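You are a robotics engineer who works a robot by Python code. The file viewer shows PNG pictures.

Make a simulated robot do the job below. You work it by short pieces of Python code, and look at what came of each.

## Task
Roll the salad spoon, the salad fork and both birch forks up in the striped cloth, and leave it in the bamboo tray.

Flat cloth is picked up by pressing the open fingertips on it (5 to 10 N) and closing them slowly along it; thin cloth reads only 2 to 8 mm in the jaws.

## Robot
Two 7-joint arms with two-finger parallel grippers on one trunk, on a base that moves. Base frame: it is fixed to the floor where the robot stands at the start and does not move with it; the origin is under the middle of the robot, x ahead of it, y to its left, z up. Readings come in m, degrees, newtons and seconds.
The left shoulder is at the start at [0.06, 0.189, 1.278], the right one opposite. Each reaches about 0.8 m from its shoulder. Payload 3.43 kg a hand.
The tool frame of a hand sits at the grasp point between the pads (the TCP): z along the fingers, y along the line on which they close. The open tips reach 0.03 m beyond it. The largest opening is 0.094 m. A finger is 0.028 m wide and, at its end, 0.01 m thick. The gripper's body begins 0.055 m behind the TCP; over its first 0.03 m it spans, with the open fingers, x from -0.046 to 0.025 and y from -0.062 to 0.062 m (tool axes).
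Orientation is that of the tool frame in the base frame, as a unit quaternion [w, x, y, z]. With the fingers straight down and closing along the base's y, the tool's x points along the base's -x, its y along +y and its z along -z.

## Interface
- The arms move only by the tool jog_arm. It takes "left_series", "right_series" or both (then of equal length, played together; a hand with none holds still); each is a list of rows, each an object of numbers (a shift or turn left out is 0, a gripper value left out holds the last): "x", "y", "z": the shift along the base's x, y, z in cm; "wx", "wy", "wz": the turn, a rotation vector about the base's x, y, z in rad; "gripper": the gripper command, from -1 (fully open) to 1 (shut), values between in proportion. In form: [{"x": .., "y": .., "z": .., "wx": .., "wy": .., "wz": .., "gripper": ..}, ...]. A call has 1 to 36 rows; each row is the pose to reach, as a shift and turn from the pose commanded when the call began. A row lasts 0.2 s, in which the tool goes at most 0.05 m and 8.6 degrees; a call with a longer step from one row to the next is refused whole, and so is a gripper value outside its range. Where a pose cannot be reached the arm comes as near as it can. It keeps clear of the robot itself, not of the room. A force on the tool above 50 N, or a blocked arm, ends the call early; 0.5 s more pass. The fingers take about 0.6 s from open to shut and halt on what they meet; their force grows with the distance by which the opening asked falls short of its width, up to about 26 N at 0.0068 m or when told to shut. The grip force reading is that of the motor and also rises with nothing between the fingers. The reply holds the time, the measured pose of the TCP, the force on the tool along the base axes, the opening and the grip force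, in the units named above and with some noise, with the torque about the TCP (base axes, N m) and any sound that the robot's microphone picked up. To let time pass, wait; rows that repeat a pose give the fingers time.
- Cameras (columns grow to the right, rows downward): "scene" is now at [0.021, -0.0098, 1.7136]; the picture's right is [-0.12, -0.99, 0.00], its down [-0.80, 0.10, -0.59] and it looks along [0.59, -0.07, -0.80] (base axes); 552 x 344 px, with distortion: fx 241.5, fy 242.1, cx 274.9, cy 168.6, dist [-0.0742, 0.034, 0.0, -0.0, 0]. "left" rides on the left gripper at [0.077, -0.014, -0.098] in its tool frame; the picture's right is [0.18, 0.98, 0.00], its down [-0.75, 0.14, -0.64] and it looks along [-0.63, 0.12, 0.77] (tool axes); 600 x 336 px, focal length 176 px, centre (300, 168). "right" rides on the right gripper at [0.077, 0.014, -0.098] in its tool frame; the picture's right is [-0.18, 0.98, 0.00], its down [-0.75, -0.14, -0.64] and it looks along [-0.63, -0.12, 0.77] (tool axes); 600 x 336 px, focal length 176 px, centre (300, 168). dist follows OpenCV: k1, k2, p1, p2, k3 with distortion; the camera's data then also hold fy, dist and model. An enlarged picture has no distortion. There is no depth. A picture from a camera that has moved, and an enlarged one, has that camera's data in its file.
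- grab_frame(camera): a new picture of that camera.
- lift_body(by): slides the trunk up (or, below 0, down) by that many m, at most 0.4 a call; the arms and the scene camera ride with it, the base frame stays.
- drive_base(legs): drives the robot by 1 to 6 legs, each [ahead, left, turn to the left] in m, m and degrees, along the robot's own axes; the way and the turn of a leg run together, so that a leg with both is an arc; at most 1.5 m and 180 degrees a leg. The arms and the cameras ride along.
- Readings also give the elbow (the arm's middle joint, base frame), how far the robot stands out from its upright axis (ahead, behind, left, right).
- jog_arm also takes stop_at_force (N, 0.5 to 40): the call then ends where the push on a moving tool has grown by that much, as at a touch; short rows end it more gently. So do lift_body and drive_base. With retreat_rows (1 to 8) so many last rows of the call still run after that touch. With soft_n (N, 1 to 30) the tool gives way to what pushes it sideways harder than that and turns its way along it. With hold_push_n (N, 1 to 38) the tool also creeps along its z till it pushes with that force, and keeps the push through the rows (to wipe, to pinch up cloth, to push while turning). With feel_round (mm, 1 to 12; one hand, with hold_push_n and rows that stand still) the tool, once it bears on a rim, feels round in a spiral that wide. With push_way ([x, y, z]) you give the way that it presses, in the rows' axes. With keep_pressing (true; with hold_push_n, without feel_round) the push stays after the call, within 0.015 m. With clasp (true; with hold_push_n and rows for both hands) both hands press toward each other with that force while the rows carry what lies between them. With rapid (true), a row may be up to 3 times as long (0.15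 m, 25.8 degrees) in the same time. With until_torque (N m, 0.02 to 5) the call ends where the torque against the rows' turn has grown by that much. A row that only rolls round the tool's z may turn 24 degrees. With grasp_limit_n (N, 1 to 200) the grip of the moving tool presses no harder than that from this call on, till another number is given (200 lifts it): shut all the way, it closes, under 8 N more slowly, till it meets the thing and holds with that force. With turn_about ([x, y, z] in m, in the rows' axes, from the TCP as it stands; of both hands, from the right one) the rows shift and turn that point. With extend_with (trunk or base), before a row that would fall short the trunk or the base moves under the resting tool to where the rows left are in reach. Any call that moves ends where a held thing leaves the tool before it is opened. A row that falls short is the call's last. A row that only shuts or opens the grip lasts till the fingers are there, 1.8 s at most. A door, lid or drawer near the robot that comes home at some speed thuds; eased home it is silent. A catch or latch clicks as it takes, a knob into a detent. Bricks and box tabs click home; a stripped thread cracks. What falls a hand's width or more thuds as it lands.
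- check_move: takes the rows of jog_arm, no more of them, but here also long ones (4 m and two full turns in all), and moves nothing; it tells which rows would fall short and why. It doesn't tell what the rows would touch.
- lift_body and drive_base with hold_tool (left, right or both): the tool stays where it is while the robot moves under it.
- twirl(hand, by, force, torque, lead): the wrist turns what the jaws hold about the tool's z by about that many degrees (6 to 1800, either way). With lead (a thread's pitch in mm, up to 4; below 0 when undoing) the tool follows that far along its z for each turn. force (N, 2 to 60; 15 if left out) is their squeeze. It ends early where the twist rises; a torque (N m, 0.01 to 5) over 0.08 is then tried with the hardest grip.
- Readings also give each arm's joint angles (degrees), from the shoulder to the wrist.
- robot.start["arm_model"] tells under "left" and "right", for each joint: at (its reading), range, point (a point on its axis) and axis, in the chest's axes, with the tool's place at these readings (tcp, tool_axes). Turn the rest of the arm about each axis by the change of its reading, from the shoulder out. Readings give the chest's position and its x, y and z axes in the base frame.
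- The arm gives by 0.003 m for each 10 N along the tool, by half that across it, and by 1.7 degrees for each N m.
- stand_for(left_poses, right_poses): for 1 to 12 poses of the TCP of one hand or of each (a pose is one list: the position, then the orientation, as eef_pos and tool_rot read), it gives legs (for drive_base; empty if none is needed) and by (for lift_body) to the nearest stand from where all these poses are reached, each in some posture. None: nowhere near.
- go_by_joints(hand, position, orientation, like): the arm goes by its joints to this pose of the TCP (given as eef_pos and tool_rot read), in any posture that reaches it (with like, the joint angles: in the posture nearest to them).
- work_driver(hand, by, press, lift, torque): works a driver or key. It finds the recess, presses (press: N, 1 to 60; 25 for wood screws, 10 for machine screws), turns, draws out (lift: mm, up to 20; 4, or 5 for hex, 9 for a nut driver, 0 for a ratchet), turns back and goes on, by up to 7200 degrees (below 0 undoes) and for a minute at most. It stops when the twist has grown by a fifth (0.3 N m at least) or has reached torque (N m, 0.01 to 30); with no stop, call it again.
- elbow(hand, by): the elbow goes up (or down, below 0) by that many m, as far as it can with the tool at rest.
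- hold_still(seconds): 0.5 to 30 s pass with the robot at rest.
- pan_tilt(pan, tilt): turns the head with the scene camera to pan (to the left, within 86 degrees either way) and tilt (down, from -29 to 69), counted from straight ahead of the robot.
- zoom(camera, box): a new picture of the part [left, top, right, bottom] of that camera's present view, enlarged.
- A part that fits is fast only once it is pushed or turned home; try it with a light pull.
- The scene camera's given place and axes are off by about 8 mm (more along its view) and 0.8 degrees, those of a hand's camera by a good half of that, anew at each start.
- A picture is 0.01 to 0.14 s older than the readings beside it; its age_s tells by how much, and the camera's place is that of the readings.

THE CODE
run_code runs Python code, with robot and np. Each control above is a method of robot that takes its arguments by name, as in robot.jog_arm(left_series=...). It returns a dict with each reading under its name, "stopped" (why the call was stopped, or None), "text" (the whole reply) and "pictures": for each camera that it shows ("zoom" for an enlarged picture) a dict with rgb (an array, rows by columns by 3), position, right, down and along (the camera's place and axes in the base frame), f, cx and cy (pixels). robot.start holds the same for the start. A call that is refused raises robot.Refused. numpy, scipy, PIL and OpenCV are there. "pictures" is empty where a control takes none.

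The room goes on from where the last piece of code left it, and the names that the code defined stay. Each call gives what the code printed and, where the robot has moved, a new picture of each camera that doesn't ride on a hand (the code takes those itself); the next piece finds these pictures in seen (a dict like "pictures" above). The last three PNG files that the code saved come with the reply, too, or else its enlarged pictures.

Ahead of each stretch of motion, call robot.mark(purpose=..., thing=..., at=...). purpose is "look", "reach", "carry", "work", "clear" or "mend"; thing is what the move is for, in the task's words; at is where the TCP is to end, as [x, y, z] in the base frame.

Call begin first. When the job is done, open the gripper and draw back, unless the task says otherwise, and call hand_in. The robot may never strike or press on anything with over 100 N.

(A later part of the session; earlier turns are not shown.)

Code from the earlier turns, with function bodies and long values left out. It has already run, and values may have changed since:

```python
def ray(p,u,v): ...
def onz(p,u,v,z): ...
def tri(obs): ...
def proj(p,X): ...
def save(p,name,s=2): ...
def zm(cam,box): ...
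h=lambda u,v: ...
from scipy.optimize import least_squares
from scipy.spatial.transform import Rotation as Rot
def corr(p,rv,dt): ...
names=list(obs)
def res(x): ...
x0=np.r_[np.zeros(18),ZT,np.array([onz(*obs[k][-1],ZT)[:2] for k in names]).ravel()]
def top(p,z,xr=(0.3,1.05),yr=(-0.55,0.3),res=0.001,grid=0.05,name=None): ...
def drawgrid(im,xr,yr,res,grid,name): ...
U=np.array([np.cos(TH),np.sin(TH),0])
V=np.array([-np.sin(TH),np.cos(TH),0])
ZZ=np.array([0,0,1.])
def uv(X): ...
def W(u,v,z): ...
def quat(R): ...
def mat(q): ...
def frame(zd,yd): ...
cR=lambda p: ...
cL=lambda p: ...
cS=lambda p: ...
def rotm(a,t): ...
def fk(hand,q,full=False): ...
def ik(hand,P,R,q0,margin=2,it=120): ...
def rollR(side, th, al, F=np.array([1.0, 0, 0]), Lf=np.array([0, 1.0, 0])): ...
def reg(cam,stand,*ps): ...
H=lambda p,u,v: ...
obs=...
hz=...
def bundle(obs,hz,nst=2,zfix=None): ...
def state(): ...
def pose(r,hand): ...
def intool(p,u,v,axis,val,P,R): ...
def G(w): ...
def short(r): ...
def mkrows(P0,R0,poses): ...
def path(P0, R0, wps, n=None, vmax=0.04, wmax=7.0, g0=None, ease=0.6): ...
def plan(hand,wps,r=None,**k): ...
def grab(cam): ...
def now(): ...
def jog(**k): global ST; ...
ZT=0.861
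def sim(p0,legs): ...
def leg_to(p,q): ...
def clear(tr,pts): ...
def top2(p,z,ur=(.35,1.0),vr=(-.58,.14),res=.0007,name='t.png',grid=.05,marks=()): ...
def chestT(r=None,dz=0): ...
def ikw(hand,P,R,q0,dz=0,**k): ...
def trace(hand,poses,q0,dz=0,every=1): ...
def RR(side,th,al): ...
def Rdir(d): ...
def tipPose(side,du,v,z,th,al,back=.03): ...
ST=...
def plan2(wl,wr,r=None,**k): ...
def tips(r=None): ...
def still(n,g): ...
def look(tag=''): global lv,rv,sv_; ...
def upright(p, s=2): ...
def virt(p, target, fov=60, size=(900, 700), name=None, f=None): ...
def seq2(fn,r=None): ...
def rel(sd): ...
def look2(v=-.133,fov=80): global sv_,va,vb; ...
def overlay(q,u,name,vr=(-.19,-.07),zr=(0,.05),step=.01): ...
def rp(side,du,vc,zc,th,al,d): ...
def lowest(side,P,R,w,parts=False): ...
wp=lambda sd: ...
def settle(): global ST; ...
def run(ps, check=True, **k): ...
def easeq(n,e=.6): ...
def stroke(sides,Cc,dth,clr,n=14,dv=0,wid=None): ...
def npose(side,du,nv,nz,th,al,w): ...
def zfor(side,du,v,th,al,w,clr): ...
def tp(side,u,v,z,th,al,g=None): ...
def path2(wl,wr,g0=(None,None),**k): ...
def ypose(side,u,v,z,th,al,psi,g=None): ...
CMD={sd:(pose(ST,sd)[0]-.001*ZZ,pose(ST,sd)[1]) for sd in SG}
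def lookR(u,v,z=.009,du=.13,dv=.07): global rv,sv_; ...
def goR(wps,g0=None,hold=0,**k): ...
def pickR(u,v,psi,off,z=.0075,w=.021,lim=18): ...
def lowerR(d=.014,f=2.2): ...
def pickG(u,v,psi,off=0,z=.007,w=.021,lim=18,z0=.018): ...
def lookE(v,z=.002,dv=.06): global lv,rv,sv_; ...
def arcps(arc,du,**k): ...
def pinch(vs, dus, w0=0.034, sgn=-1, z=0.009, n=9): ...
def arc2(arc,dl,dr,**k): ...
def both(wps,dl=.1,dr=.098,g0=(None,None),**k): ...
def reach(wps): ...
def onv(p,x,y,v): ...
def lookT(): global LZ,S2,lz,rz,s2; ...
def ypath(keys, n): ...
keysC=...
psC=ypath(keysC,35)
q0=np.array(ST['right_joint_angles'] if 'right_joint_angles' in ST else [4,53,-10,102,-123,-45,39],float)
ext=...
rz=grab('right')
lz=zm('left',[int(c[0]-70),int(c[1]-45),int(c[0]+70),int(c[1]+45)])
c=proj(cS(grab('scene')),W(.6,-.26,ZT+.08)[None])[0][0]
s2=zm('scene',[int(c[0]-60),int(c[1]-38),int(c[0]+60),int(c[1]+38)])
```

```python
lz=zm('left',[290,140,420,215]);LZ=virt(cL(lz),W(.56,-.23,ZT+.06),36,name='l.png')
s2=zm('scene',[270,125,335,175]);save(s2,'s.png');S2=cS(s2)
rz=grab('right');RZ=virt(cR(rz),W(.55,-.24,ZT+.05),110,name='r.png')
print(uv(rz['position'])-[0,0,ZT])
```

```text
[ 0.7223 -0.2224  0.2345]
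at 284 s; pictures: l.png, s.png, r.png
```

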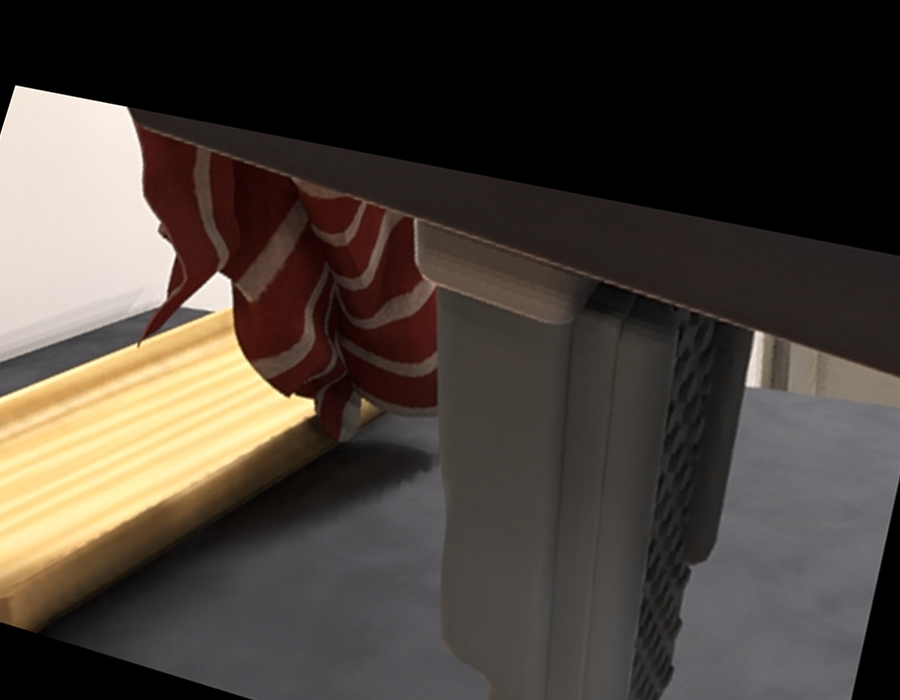

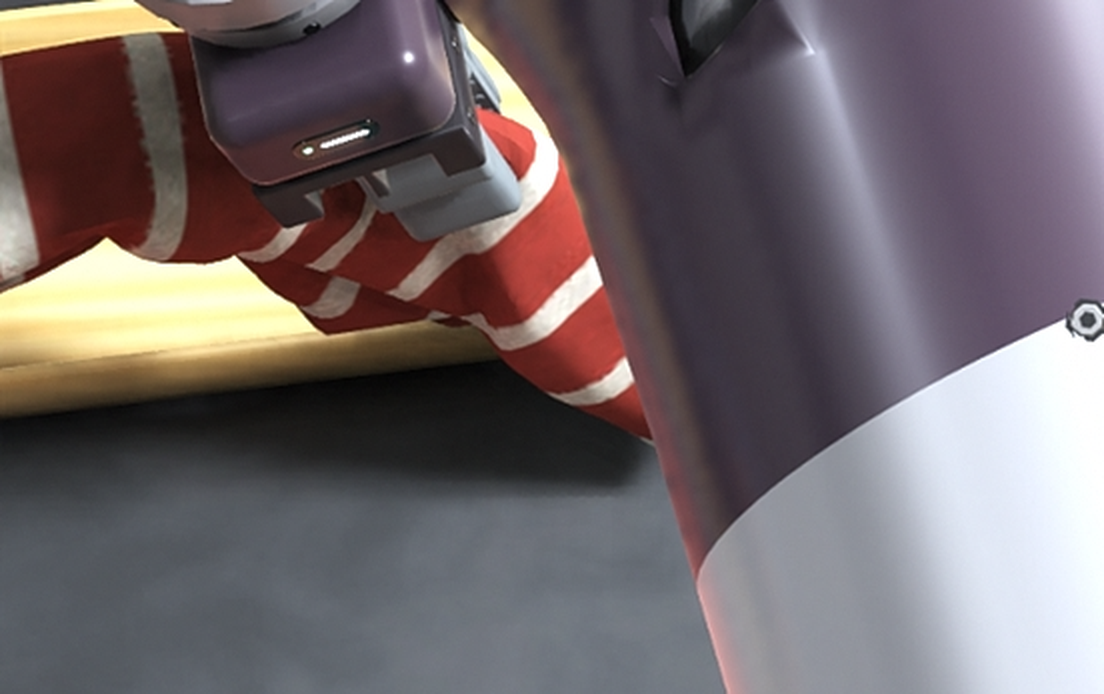

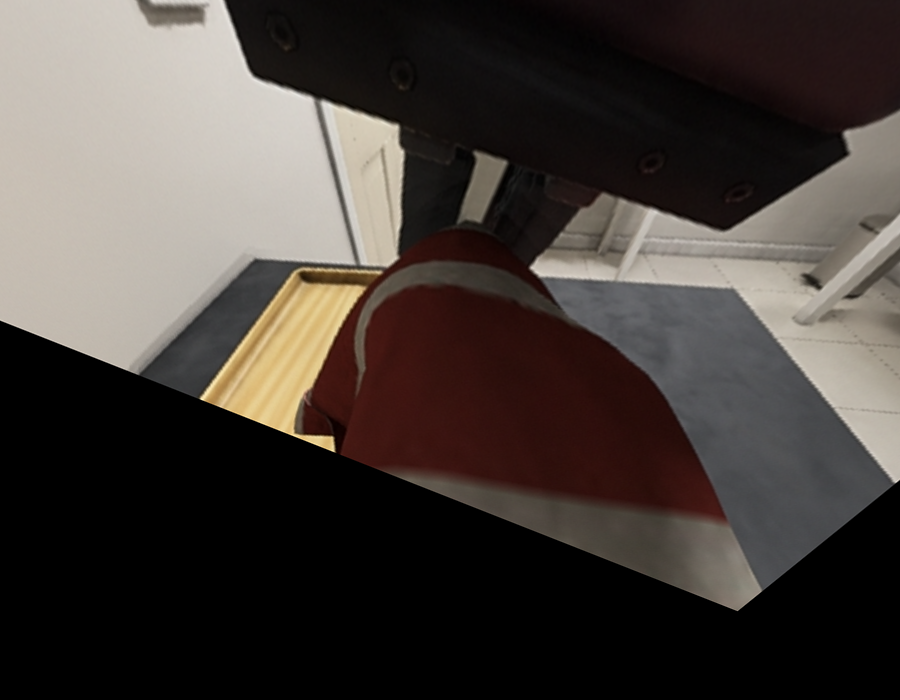

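```python
for a,b in[((500,340),(352,318)),((560,397),(350,365)),((395,292),(345,285)),((325,330),(285,395)),((312,308),(262,362)),((655,440),(415,412))]:
    X,e=tri([(S2,a[0]/2,a[1]/2),(LZ,*b)]);print(a,uv(X)-[0,0,ZT],e)
def onu(p,x,y,u):
    o,d=ray(p,x,y);t=(u-o@U)/(d@U);return uv(o+t*d)-[0,0,ZT]
for px in[(342,438),(420,412),(385,408),(320,410),(285,395),(140,345)]:
    print(px,[np.round(onu(LZ,*px,u),3) for u in((.5,.53,.56) if px[0]>300 else (.58,.62,.74))])
print('shadow',uv(onz(LZ,430,458,ZT)),uv(onz(S2,630/2,478/2,ZT)))
for px,v in[((545,140),-.245),((590,260),-.24),((625,365),-.235),((655,440),-.23)]:print(px,onv(S2,px[0]/2,px[1]/2,v))
```

```text
(500, 340) [ 0.585  -0.2547  0.0719] [0.0083, 0.0083]
(560, 397) [ 0.5658 -0.2632  0.0424] [0.0135, 0.0135]
(395, 292) [ 0.6144 -0.2454  0.097 ] [0.0019, 0.0019]
(325, 330) [ 0.6268 -0.2686  0.0536] [0.0001, 0.0001]
(312, 308) [ 0.6321 -0.2713  0.0659] [0.0038, 0.0038]
(655, 440) [ 0.5337 -0.2563  0.0165] [0.0061, 0.0061]
(342, 438) [array([ 0.5  , -0.323, -0.014]), array([ 0.53 , -0.304, -0.002]), array([ 0.56 , -0.285,  0.011])]
(420, 412) [array([ 0.5  , -0.278,  0.007]), array([ 0.53 , -0.261,  0.018]), array([ 0.56 , -0.245,  0.03 ])]
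(385, 408) [array([ 0.5  , -0.298,  0.006]), array([ 0.53 , -0.28 ,  0.017]), array([ 0.56 , -0.262,  0.029])]
(320, 410) [array([ 0.5  , -0.336, -0.002]), array([ 0.53 , -0.316,  0.011]), array([ 0.56 , -0.296,  0.023])]
(285, 395) [array([ 0.58 , -0.301,  0.035]), array([ 0.62 , -0.273,  0.051]), array([ 0.74 , -0.189,  0.099])]
(140, 345) [array([ 0.58 , -0.381,  0.047]), array([ 0.62 , -0.346,  0.062]), array([ 0.74 , -0.242,  0.107])]
shadow [ 0.5377 -0.252   0.861 ] [ 0.5385 -0.2486  0.861 ]
(545, 140) [ 0.5788 -0.245   0.1477]
(590, 260) [ 0.5637 -0.24    0.1064]
(625, 365) [ 0.5509 -0.235   0.0682]
(655, 440) [ 0.5402 -0.23    0.0407]
at 284 s; pictures: none, as the robot has not moved
```

```python
def yp(u,v,z,th,psi=0,al=24,g=None):return ypose('right',u,v,z,-th,al,-178+psi,g)
A=[yp(.585,-.25,.162,15,0),yp(.55,-.295,.166,18,2),yp(.52,-.33,.158,20,4)]
B=[yp(.509,-.335,.138,21,5),yp(.539,-.338,.117,23,7),yp(.564,-.348,.088,25,6),yp(.58,-.366,.055,28,3),yp(.586,-.38,.022,30,0)]
print(robot.check_move(right_series=mkrows(*CMD['right'],goR(A+B,vmax=.02)))['text'])
if run({'right':goR(A,vmax=.02)}):
    rz=grab('right');save(rz,'r.png')
    lz=zm('left',[340,150,440,215]);LZ=virt(cL(lz),W(.5,-.34,ZT+.06),26,name='l.png')
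    s2=zm('scene',[250,100,350,165]);save(s2,'s.png');S2=cS(s2)
```

```text
every row is in reach
t=286.1 stopped=None
left uvz=[0.9418 0.0079 1.0219] F=[-0.3, 0.8, 0.1] T=[0.01, 0.02, -0.02] w=0.0300 gf=0.0 q=[14, 20, 12, 136, -106, -25, 1]
right uvz=[ 0.529  -0.3196  1.0447] F=[0.3, -0.5, -1.0] T=[-0.02, -0.02, 0.0] w=0.0152 gf=11.4 q=[-3, 66, -16, 73, 143, -42, -63]
right joints allow a turn about the tool's z of: [230.0, -100.0]
left tip [0.9302 0.0012 0.1354] th 11.9 al 21.8 w 0.03
right tip [ 0.5173 -0.3283  0.158 ] th 23.4 al -22.0 w 0.0152
at 286 s; pictures: scene, r.png, l.png, s.png
```

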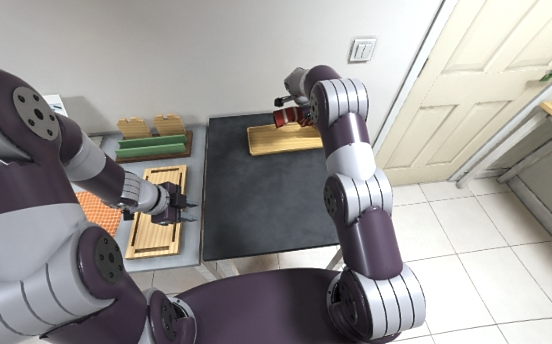

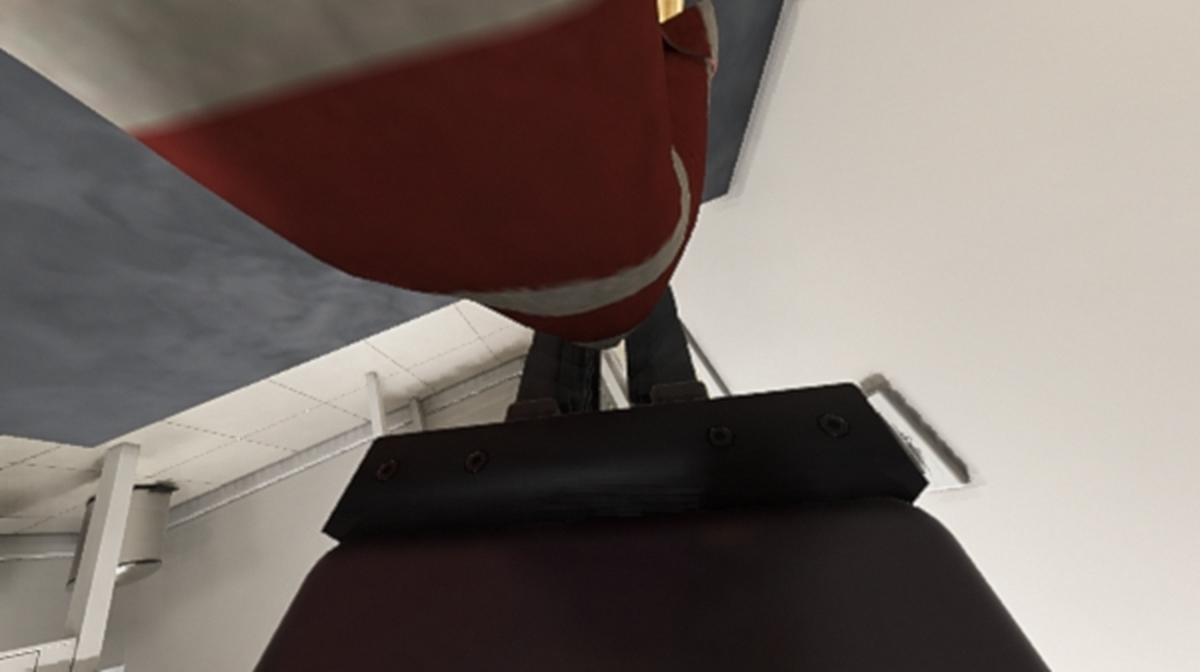

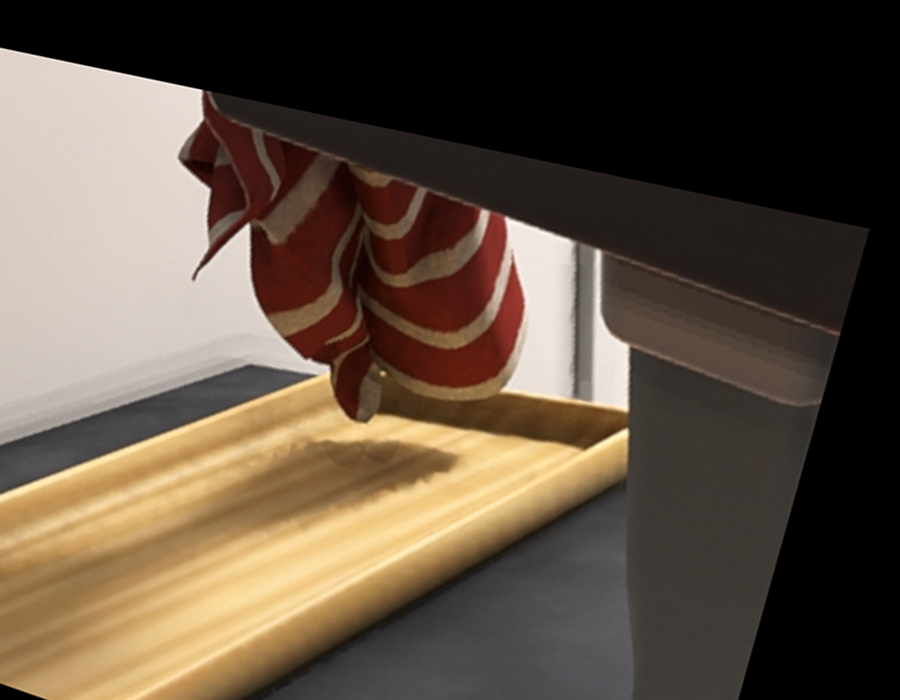

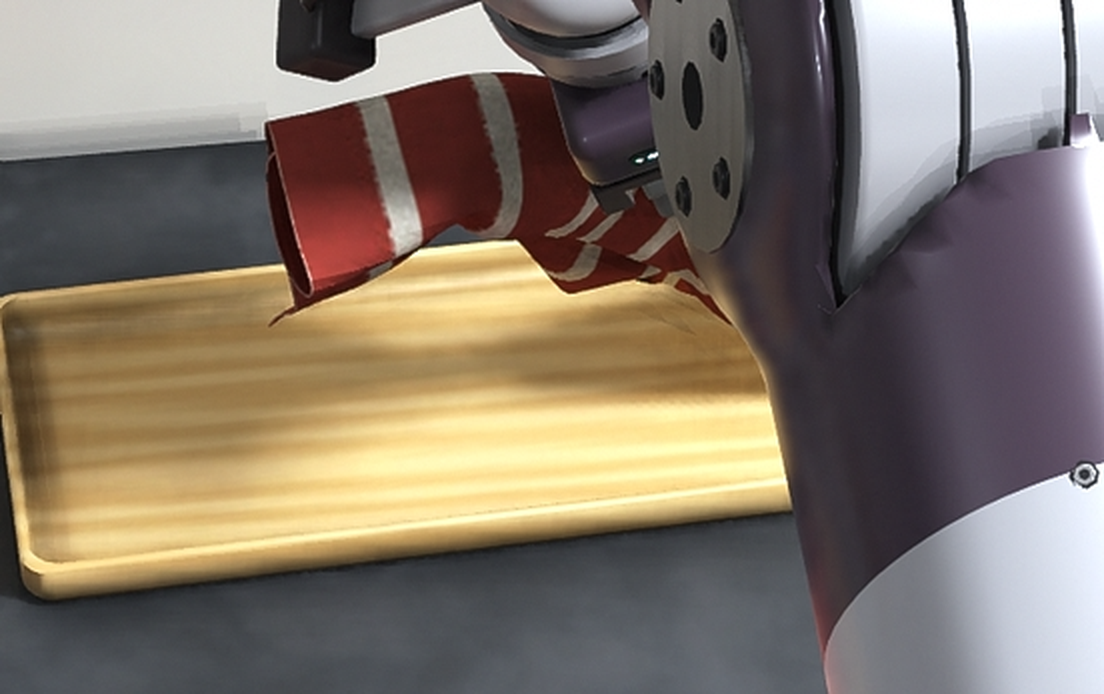

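```python
for px in[(458,460),(400,444),(320,441),(362,455),(420,485),(585,452),(380,413)]:print(px,uv(onz(LZ,*px,ZT+.006))-[0,0,ZT])
for px in[(360,420),(470,400),(512,380),(520,290),(500,215),(305,357),(275,330),(195,280),(180,158)]:
    print(px,[np.round(onu(LZ,*px,u),3) for u in((.42,.45,.48) if px[0]>330 else (.52,.56,.65))])
print(tri([(S2,570/2,292/2),(LZ,305,357)])[0]@np.c_[U,V,ZZ]-[0,0,ZT],tri([(S2,270/2,325/2),(LZ,195,280)])[0]@np.c_[U,V,ZZ]-[0,0,ZT])
```

```text
(458, 460) [ 0.4619 -0.3618  0.006 ]
(400, 444) [ 0.4567 -0.3925  0.006 ]
(320, 441) [ 0.4708 -0.4212  0.006 ]
(362, 455) [ 0.4769 -0.3961  0.006 ]
(420, 485) [ 0.4956 -0.3561  0.006 ]
(585, 452) [ 0.4258 -0.3267  0.006 ]
(380, 413) [ 0.4244 -0.4254  0.006 ]
(360, 420) [array([ 0.42 , -0.439, -0.   ]), array([ 0.45 , -0.417,  0.01 ]), array([ 0.48 , -0.395,  0.021])]
(470, 400) [array([ 0.42 , -0.384,  0.017]), array([ 0.45 , -0.364,  0.027]), array([ 0.48 , -0.345,  0.036])]
(512, 380) [array([ 0.42 , -0.364,  0.028]), array([ 0.45 , -0.345,  0.037]), array([ 0.48 , -0.326,  0.047])]
(520, 290) [array([ 0.42 , -0.36 ,  0.065]), array([ 0.45 , -0.342,  0.073]), array([ 0.48 , -0.324,  0.08 ])]
(500, 215) [array([ 0.42 , -0.37 ,  0.094]), array([ 0.45 , -0.351,  0.1  ]), array([ 0.48 , -0.332,  0.106])]
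(305, 357) [array([ 0.52 , -0.389,  0.055]), array([ 0.56 , -0.358,  0.067]), array([ 0.65 , -0.287,  0.096])]
(275, 330) [array([ 0.52 , -0.403,  0.063]), array([ 0.56 , -0.37 ,  0.075]), array([ 0.65 , -0.298,  0.102])]
(195, 280) [array([ 0.52 , -0.44 ,  0.077]), array([ 0.56 , -0.405,  0.088]), array([ 0.65 , -0.326,  0.113])]
(180, 158) [array([ 0.52 , -0.446,  0.122]), array([ 0.56, -0.41,  0.13]), array([ 0.65 , -0.33 ,  0.147])]
[ 0.5475544  -0.3676114   0.06344773] [ 0.67058731 -0.30804108  0.11854973]
at 286 s; pictures: none, as the robot has not moved
```

```python
B=[yp(.508,-.312,.151,19,5),yp(.508,-.313,.134,20,5),yp(.537,-.325,.115,22,6),yp(.562,-.341,.087,24,6),yp(.577,-.357,.06,27,4)]
def lookTray(u=.55,fov=34):
    global rz,lz,LZ,s2,S2
    rz=grab('right');save(rz,'r.png')
    c=proj(cL(grab('left')),W(u,-.36,ZT+.04)[None])[0][0]
    lz=zm('left',[int(c[0]-62),int(c[1]-42),int(c[0]+62),int(c[1]+42)]);LZ=virt(cL(lz),W(u,-.36,ZT+.04),fov,name='l.png')
    s2=zm('scene',[240,103,340,166]);save(s2,'s.png');S2=cS(s2)
if run({'right':goR(B,vmax=.011)}):lookTray()
```

```text
t=289.8 stopped=None
left uvz=[0.9421 0.0077 1.0218] F=[0.9, -0.6, 0.3] T=[0.02, 0.0, 0.03] w=0.0300 gf=0.1 q=[14, 20, 12, 136, -106, -25, 1]
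right uvz=[ 0.5878 -0.3451  0.946 ] F=[-0.3, 1.0, 0.2] T=[0.02, 0.08, -0.07] w=0.0152 gf=11.9 q=[-8, 79, -13, 64, 129, -34, -42]
right joints allow a turn about the tool's z of: [210.0, -130.0]
left tip [0.9303 0.0012 0.1353] th 11.9 al 21.8 w 0.03
right tip [ 0.5755 -0.3571  0.0588] th 30.4 al -20.9 w 0.0152
at 290 s; pictures: scene, r.png, l.png, s.png
```

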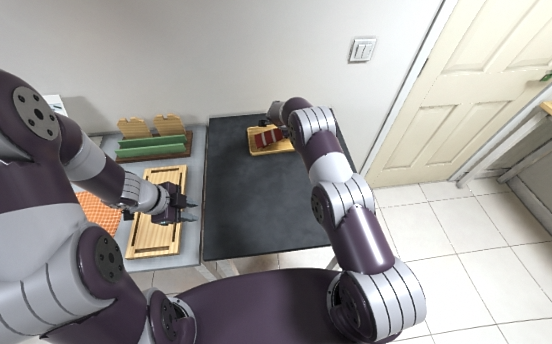

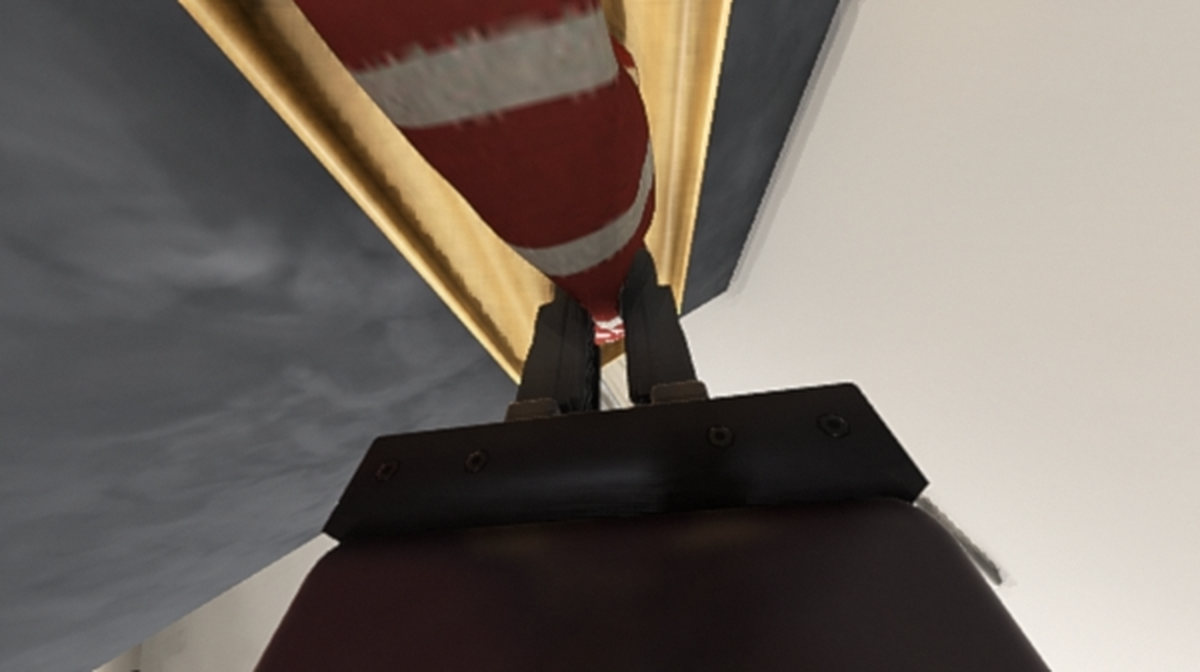

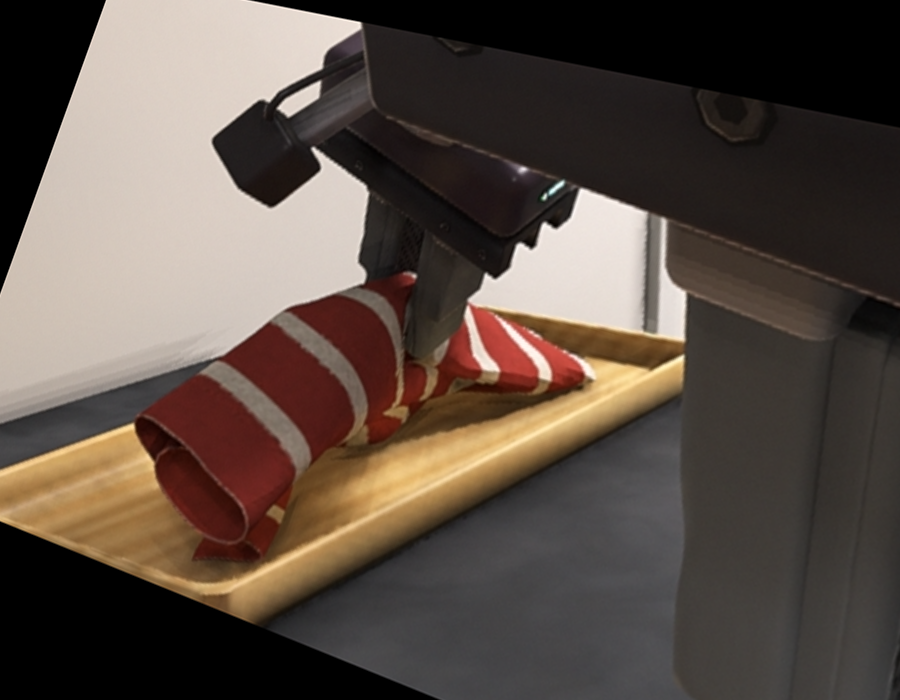

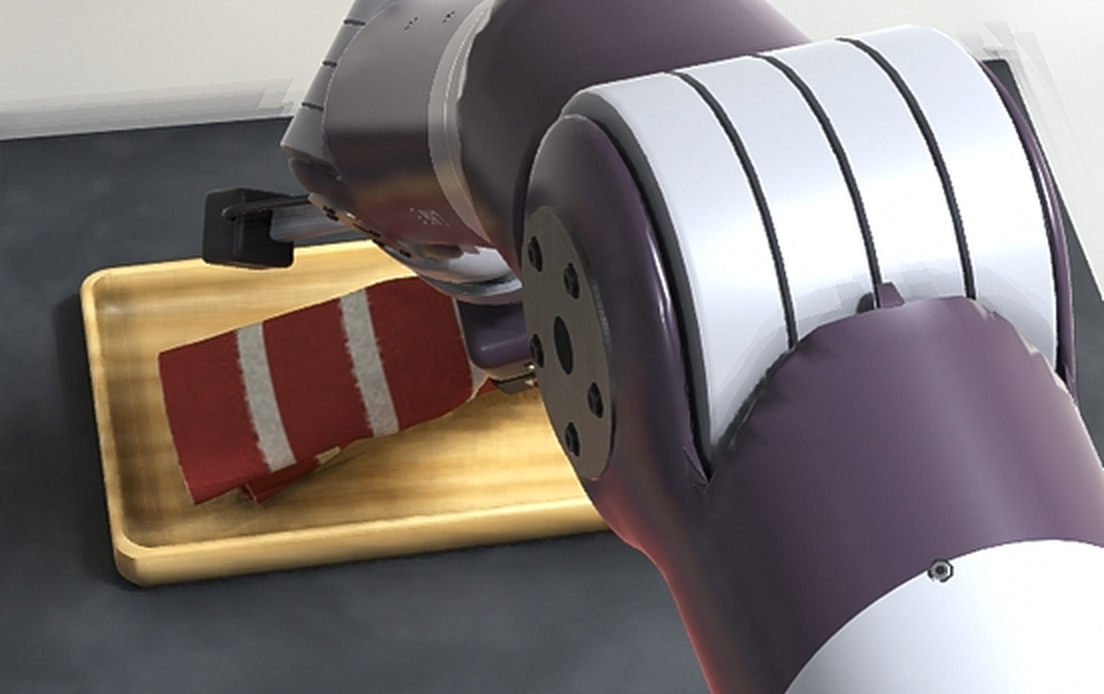

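```python
print('right end',uv(onz(LZ,593,378,ZT+.008)));print('left end',uv(tri([(S2,195/2,502/2),(LZ,243,540)])[0])-[0,0,ZT],uv(tri([(S2,160/2,353/2),(LZ,137,420)])[0])-[0,0,ZT])
C=[yp(.581,-.37,.044,29,2),yp(.583,-.381,.03,30,0),yp(.583,-.383,.021,30,0)]
ps=goR(C,vmax=.008)
print(lowest('right',*ps[-1][:2],.015,parts=True))
run({'right':ps},stop_at_force=3)
if ST['stopped']:CMD['right']=pose(ST,'right')
lookTray()
```

```text
right end [ 0.4584 -0.3408  0.869 ]
left end [ 0.7353 -0.3059  0.0253] [ 0.743  -0.3472  0.0614]
(np.float64(0.009023068813356239), np.float64(0.0569419471367405))
t=292.5 stopped=stopped in row 6 (right hand): the force on the tool changed by as much as was asked; the commanded pose now lies on the row's line, as far along as the tool got
left uvz=[0.942  0.0075 1.0218] F=[0.0, 0.1, -0.7] T=[-0.03, -0.01, -0.01] w=0.0300 gf=0.0 q=[14, 20, 12, 136, -106, -25, 1]
right uvz=[ 0.5929 -0.3652  0.9231] F=[0.5, -0.1, 0.5] T=[-0.01, 0.0, 0.01] w=0.0152 gf=11.4 q=[-9, 89, -14, 50, 132, -38, -41]
right joints allow a turn about the tool's z of: [210.0, -130.0]
stopped in row 6 (right hand): the force on the tool changed by as much as was asked; the commanded pose now lies on the row's line, as far along as the tool got
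left tip [0.9305 0.0014 0.1354] th 11.9 al 21.8 w 0.03
right tip [ 0.5814 -0.3777  0.0374] th 31.9 al -22.6 w 0.0152
Traceback (most recent call last):
  File "code115", line 7, in <module>
    lookTray()
    ~~~~~~~~^^
  File "code114", line 5, in lookTray
    c=proj(cL(grab('left')),W(u,-.36,ZT+.04)[None])[0][0]
           ~~^^^^^^^^^^^^^^
  File "code8", line 2, in <lambda>
    cR=lambda p:corr(p,C[2,:3],C[2,3:]); cL=lambda p:corr(p,C[1,:3],C[1,3:]); cS=lambda p:corr(p,C[0,:3],C[0,3:])
                                                            ~^^^^^^
TypeError: list indices must be integers or slices, not tuple
at 293 s; pictures: scene, r.png
```

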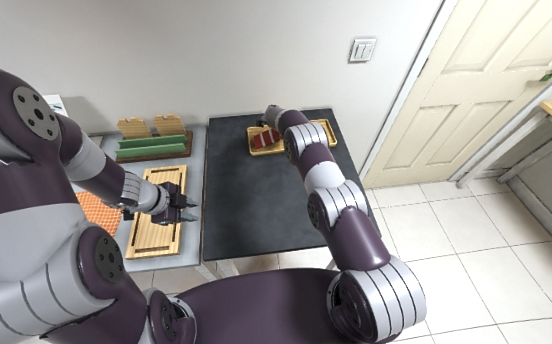

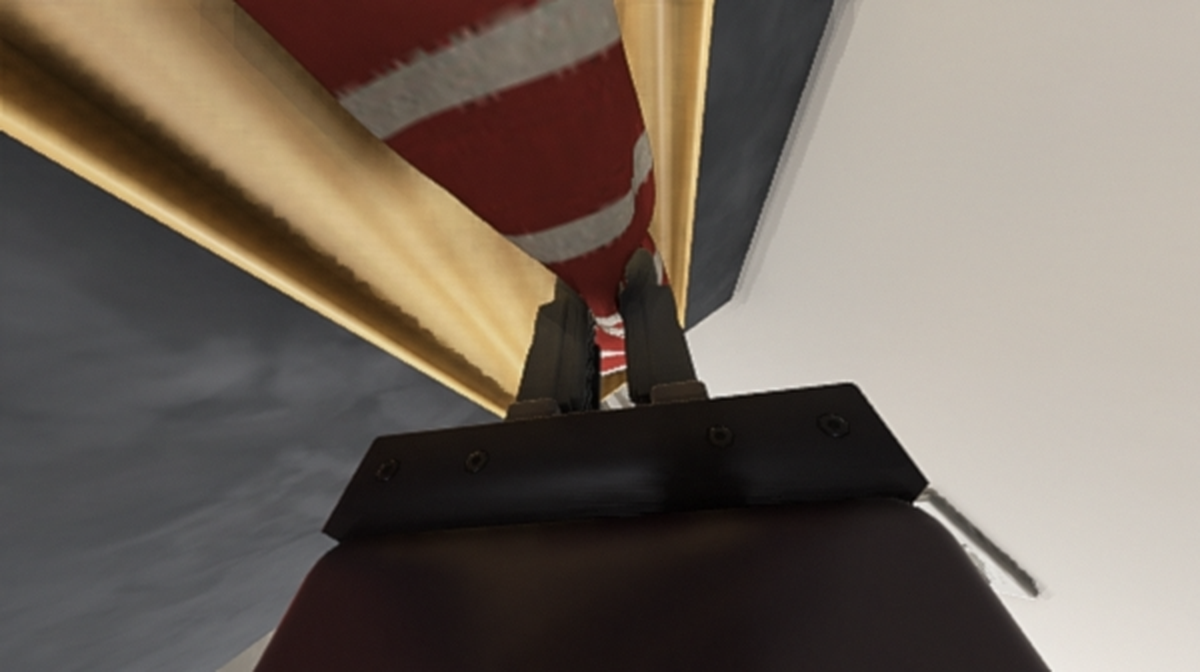

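```python
for k,v in list(globals().items()):
    if isinstance(v,np.ndarray) and v.size in(18,19,20,21,22,24):print(k,v.shape,np.round(v.ravel()[:6],4))
    if hasattr(v,'x') and hasattr(v,'cost'):print('opt',k,np.shape(v.x))
import linecache
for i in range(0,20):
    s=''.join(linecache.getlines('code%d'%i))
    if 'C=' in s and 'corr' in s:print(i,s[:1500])
```

```text
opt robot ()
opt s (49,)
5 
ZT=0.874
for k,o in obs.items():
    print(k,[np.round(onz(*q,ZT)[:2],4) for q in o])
at 293 s; pictures: none, as the robot has not moved
```

```python
C=s.x[:18].reshape(3,6)
print(np.abs(cS(s2)['position']-S2['position']).max(),np.abs(cS(s2)['along']-S2['along']).max(),np.abs(cL(lz)['position']-LZ['position']).max())
lookTray()
```

```text
Traceback (most recent call last):
  File "code117", line 1, in <module>
    C=s.x[:18].reshape(3,6)
      ^^^
AttributeError: 'str' object has no attribute 'x'
at 293 s; pictures: none, as the robot has not moved
```

```python
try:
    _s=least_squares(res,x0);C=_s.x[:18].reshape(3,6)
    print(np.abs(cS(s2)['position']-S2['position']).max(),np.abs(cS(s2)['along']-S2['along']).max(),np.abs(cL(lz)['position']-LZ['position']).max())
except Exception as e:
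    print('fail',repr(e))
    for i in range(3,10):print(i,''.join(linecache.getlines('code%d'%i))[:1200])
```

```text
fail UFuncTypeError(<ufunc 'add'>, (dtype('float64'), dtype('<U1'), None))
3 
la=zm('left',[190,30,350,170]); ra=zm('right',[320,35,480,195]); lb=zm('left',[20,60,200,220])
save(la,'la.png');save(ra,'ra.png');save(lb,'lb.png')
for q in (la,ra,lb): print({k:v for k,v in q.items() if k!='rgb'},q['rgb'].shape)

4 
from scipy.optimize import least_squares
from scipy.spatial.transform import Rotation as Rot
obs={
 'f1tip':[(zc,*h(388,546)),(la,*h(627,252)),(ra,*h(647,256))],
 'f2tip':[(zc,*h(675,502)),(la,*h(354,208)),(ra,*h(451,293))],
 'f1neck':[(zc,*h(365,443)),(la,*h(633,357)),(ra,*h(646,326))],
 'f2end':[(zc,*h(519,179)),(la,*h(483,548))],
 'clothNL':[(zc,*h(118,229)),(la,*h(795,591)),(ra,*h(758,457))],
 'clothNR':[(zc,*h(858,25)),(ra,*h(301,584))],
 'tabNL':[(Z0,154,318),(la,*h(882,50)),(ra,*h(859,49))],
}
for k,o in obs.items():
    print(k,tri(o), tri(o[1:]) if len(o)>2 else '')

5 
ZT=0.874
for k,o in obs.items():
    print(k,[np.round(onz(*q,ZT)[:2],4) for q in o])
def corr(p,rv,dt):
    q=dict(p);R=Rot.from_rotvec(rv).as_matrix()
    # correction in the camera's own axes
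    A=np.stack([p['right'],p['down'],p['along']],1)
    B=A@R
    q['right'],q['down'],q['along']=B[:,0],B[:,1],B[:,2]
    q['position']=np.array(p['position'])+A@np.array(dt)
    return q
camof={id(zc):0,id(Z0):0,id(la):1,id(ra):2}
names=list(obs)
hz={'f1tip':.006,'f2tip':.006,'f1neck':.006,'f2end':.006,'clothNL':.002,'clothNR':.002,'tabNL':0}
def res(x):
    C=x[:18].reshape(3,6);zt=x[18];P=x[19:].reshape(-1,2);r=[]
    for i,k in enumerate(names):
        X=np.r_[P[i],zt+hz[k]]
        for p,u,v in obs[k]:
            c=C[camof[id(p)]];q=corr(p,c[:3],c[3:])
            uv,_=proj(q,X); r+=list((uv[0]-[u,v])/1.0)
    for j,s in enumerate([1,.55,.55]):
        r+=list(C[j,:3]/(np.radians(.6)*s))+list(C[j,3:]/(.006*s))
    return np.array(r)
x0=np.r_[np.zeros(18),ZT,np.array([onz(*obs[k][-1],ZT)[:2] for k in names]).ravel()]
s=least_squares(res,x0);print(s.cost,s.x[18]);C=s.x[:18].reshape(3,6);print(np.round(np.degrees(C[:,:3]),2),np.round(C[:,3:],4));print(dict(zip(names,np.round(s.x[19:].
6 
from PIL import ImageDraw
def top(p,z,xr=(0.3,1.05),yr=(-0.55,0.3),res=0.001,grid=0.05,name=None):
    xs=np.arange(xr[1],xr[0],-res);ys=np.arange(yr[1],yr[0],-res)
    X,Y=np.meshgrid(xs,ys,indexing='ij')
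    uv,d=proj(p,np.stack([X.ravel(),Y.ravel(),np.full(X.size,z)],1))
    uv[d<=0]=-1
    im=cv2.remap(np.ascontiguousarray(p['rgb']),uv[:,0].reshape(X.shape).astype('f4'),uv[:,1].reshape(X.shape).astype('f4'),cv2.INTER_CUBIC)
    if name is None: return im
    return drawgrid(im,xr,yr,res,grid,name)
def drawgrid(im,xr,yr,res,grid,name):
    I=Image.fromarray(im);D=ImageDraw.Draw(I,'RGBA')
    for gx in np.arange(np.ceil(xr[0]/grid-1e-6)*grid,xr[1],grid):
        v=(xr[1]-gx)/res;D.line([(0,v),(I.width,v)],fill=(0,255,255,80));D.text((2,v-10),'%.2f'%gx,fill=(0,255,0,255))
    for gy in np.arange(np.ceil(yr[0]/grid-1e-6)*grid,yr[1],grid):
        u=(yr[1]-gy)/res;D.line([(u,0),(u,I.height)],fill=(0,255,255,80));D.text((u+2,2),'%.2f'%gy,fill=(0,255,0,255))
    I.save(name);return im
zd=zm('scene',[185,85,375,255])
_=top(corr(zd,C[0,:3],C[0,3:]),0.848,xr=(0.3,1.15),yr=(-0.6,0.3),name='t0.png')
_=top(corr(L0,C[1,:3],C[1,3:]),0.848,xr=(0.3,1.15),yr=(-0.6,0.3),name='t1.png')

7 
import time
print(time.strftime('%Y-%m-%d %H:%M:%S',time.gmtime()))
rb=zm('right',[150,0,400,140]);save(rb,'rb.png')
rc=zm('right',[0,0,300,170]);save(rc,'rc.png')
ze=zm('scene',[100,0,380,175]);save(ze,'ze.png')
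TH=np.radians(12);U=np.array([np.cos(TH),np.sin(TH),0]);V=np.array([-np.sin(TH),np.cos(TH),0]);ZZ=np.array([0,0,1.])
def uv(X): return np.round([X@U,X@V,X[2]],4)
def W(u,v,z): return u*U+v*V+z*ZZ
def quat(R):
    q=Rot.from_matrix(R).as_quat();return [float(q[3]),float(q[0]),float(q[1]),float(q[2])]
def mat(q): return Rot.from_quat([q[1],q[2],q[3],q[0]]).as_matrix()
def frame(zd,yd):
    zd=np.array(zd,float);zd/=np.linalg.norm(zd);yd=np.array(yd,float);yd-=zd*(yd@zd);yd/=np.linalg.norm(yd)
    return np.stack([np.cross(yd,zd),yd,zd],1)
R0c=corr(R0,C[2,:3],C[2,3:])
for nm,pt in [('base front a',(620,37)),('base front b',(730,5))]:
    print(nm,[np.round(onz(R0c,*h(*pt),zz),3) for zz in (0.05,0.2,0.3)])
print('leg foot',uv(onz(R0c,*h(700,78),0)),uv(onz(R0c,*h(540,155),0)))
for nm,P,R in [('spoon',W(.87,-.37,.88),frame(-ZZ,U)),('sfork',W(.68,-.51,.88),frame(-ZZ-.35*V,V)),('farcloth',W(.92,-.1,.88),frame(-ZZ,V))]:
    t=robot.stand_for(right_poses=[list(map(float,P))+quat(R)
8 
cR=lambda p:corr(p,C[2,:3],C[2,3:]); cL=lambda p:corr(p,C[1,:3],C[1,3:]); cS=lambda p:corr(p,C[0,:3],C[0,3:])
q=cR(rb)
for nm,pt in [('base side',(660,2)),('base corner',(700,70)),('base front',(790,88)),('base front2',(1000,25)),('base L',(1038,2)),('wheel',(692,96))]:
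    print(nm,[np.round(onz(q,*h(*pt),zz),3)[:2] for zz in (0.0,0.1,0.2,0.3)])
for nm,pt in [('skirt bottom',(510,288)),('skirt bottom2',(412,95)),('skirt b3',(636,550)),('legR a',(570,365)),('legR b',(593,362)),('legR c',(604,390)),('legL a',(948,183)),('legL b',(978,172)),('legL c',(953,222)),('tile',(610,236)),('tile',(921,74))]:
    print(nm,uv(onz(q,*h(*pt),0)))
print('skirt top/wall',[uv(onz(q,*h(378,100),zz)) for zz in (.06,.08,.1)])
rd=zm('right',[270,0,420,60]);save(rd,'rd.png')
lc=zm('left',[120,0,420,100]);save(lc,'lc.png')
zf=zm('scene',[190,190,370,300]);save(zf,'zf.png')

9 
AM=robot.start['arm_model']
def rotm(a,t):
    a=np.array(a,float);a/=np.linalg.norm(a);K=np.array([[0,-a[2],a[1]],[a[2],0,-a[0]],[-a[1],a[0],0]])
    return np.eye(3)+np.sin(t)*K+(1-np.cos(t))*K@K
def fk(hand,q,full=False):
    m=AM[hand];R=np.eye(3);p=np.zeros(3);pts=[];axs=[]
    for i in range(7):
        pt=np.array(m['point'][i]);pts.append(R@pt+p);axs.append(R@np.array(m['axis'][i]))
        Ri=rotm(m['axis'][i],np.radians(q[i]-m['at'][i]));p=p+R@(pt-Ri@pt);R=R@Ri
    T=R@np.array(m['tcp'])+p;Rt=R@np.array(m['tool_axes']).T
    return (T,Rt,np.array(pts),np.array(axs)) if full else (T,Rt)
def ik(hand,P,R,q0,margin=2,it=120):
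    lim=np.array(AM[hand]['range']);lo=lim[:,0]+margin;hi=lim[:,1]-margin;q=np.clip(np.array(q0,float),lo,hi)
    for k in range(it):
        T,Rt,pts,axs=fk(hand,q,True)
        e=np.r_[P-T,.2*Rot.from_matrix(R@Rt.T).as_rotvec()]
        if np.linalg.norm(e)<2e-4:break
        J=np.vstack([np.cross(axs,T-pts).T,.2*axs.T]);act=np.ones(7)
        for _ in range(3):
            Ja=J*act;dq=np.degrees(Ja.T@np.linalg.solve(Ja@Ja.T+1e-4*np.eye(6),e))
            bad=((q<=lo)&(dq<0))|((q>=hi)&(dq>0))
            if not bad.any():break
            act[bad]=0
at 293 s; pictures: none, as the robot has not moved
```

```python
def _rec(p,q):
    A=np.stack([p['right'],p['down'],p['along']],1);B=np.stack([q['right'],q['down'],q['along']],1)
    return np.r_[Rot.from_matrix(np.linalg.solve(A,B)).as_rotvec(),np.linalg.solve(A,np.array(q['position'])-np.array(p['position']))]
_D={k:v for k,v in list(globals().items()) if isinstance(v,dict) and 'rgb' in v and 'position' in v}
for k1,a_ in _D.items():
    for k2,b_ in _D.items():
        if k1!=k2 and a_['rgb'] is b_['rgb'] and isinstance(b_['position'],np.ndarray) and np.abs(np.array(a_['position'])-b_['position']).max()>1e-6:
            print(k1,k2,a_['rgb'].shape,np.round(_rec(a_,b_),5))
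print(type(obs),list(obs)[:8] if isinstance(obs,dict) else '',names if len(names)<10 else '',hz)
_A=np.stack([lz['right'],lz['down'],lz['along']],1);print('left dt',np.linalg.solve(_A,LZ['position']-np.array(lz['position'])))
```

```text
R0 R0c (336, 600, 3) [-0.00111 -0.00357 -0.00719 -0.0043   0.0006   0.00079]
R0c R0 (336, 600, 3) [ 0.00111  0.00357  0.00719  0.0043  -0.00057 -0.00081]
s2 S2 (347, 552, 3) [-0.00785  0.01607  0.01201  0.00288  0.00265  0.01801]
S2 s2 (347, 552, 3) [ 0.00785 -0.01607 -0.01201 -0.00262 -0.00247 -0.01808]
<class 'dict'> ['f1tip', 'f2tip', 'f1neck', 'f1end', 'f2end', 'clothNL', 'clothNR', 'tabNL'] ['f1tip', 'f2tip', 'f1neck', 'f2end', 'clothNL', 'clothNR', 'tabNL'] {'f1tip': 'b', 'f2tip': 'b', 'f1neck': 'b', 'f1end': 'b', 'f2end': 'b', 'clothNL': 0.002, 'clothNR': 0.002, 'tabNL': 0, 'tabNR': 0, 'spoonend': 's', 'sfend': 's', 'sftine': 't'}
left dt [ 0.0053031   0.00229079 -0.00803817]
at 293 s; pictures: none, as the robot has not moved
```

```python
import io,contextlib
_ref=_rec(s2,S2);best=None
for zf_ in(None,.859,.86,.861,.862):
    with contextlib.redirect_stdout(io.StringIO()):_s=bundle(obs,hz,zfix=zf_)
    Cc=_s.x[:18].reshape(3,6);e=np.abs(Cc[0]-_ref).max();print(zf_,e,np.round(Cc[1],5))
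    if best is None or e<best[0]:best=(e,Cc.copy())
C=best[1];CAL=C.copy()
cR=lambda p:corr(p,CAL[2,:3],CAL[2,3:]); cL=lambda p:corr(p,CAL[1,:3],CAL[1,3:]); cS=lambda p:corr(p,CAL[0,:3],CAL[0,3:])
lookTray()
```

```text
None 0.008444652872493191 [ 0.00098 -0.00295  0.00313  0.0073   0.00034 -0.00291]
0.859 0.001064170833934952 [ 0.001   -0.00417  0.00246  0.00556  0.00204 -0.00739]
0.86 0.0005320893103688482 [ 0.001   -0.00425  0.00241  0.00543  0.00217 -0.00771]
0.861 7.806255641895632e-17 [ 0.001   -0.00434  0.00236  0.0053   0.00229 -0.00804]
0.862 0.0005320966783011992 [ 0.001   -0.00443  0.00232  0.00518  0.00241 -0.00836]
at 293 s; pictures: r.png, l.png, s.png
```

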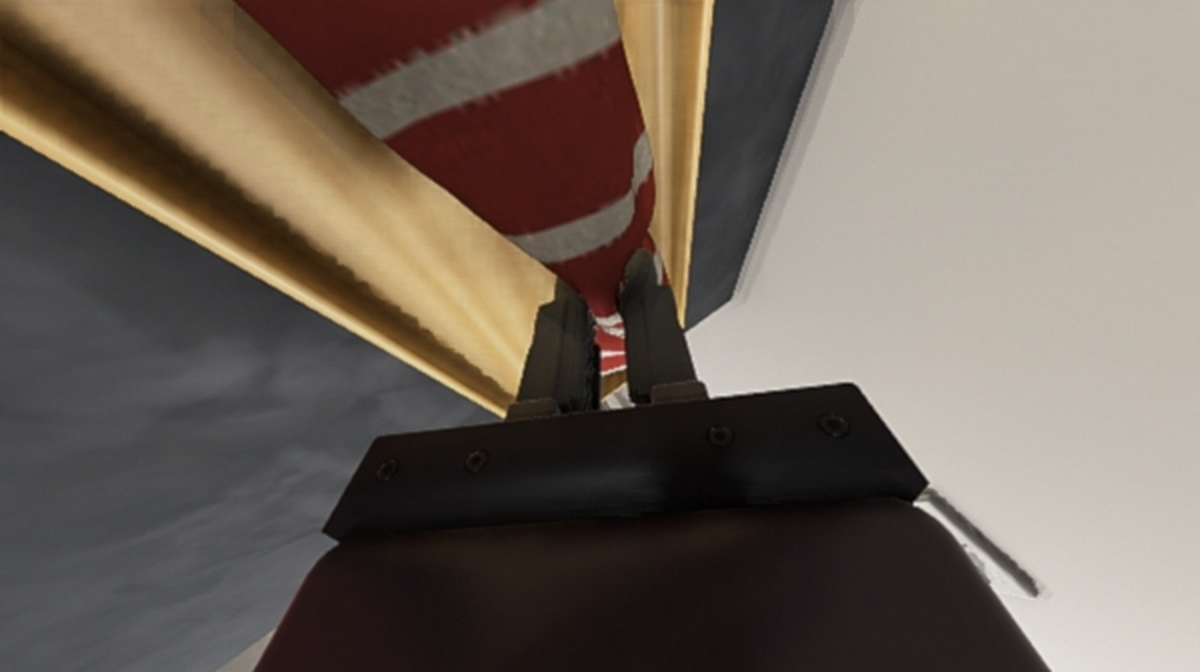

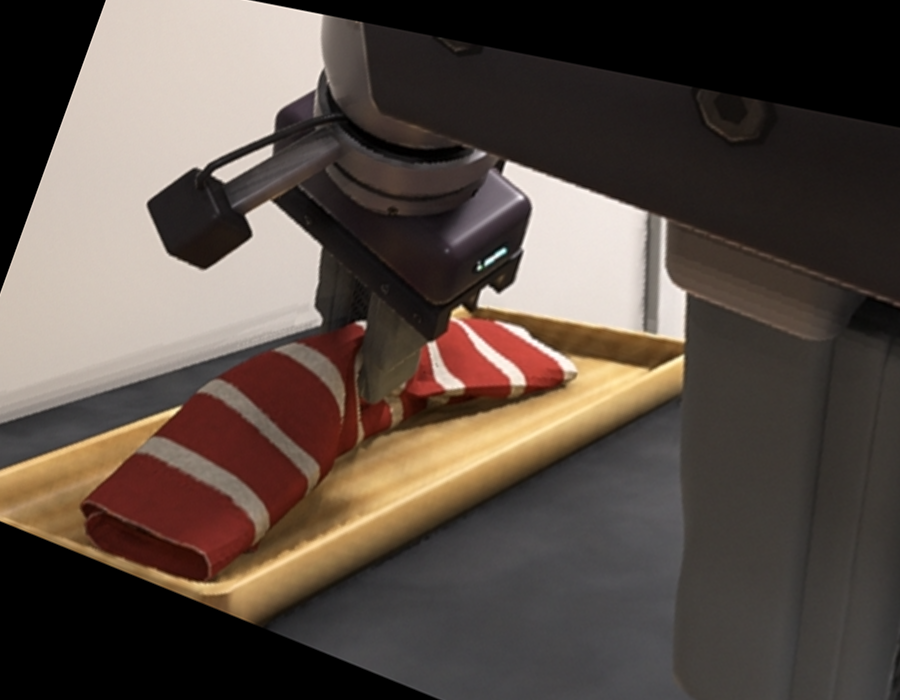

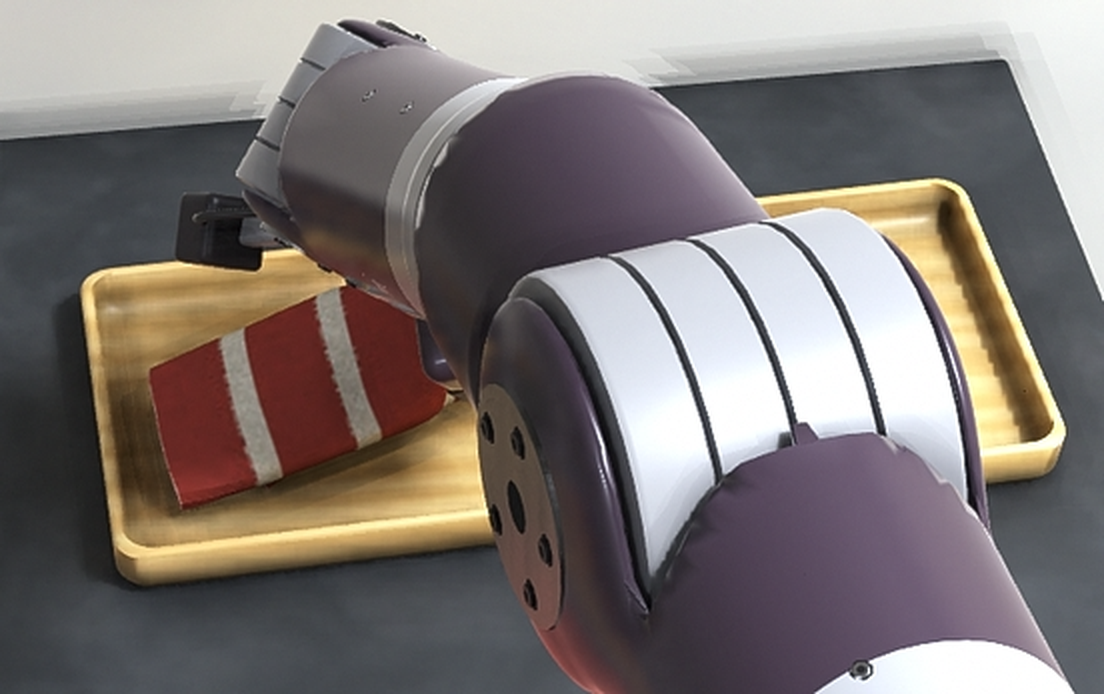

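```python
P,R=CMD['right']
run({'right':[(P-dz*ZZ+dz*.2*V,R,None) for dz in(.004,.008,.011,.014)]},stop_at_force=3,check=False)
if ST['stopped']:CMD['right']=pose(ST,'right')
lookTray()
```

```text
t=293.9 stopped=stopped in row 3 (right hand): the force on the tool changed by as much as was asked; the commanded pose now lies on the row's line, as far along as the tool got
left uvz=[0.9419 0.0075 1.0218] F=[-0.4, 0.3, 0.5] T=[-0.03, 0.01, 0.0] w=0.0300 gf=0.2 q=[14, 20, 12, 136, -106, -25, 1]
right uvz=[ 0.5945 -0.3648  0.9224] F=[-0.6, -0.7, -1.2] T=[0.0, 0.03, -0.02] w=0.0152 gf=11.7 q=[-9, 89, -14, 49, 132, -39, -41]
right joints allow a turn about the tool's z of: [210.0, -130.0]
stopped in row 3 (right hand): the force on the tool changed by as much as was asked; the commanded pose now lies on the row's line, as far along as the tool got
left tip [0.9305 0.0014 0.1354] th 11.9 al 21.8 w 0.03
right tip [ 0.5818 -0.3778  0.0368] th 31.9 al -22.6 w 0.0152
at 294 s; pictures: scene, r.png, l.png, s.png
```

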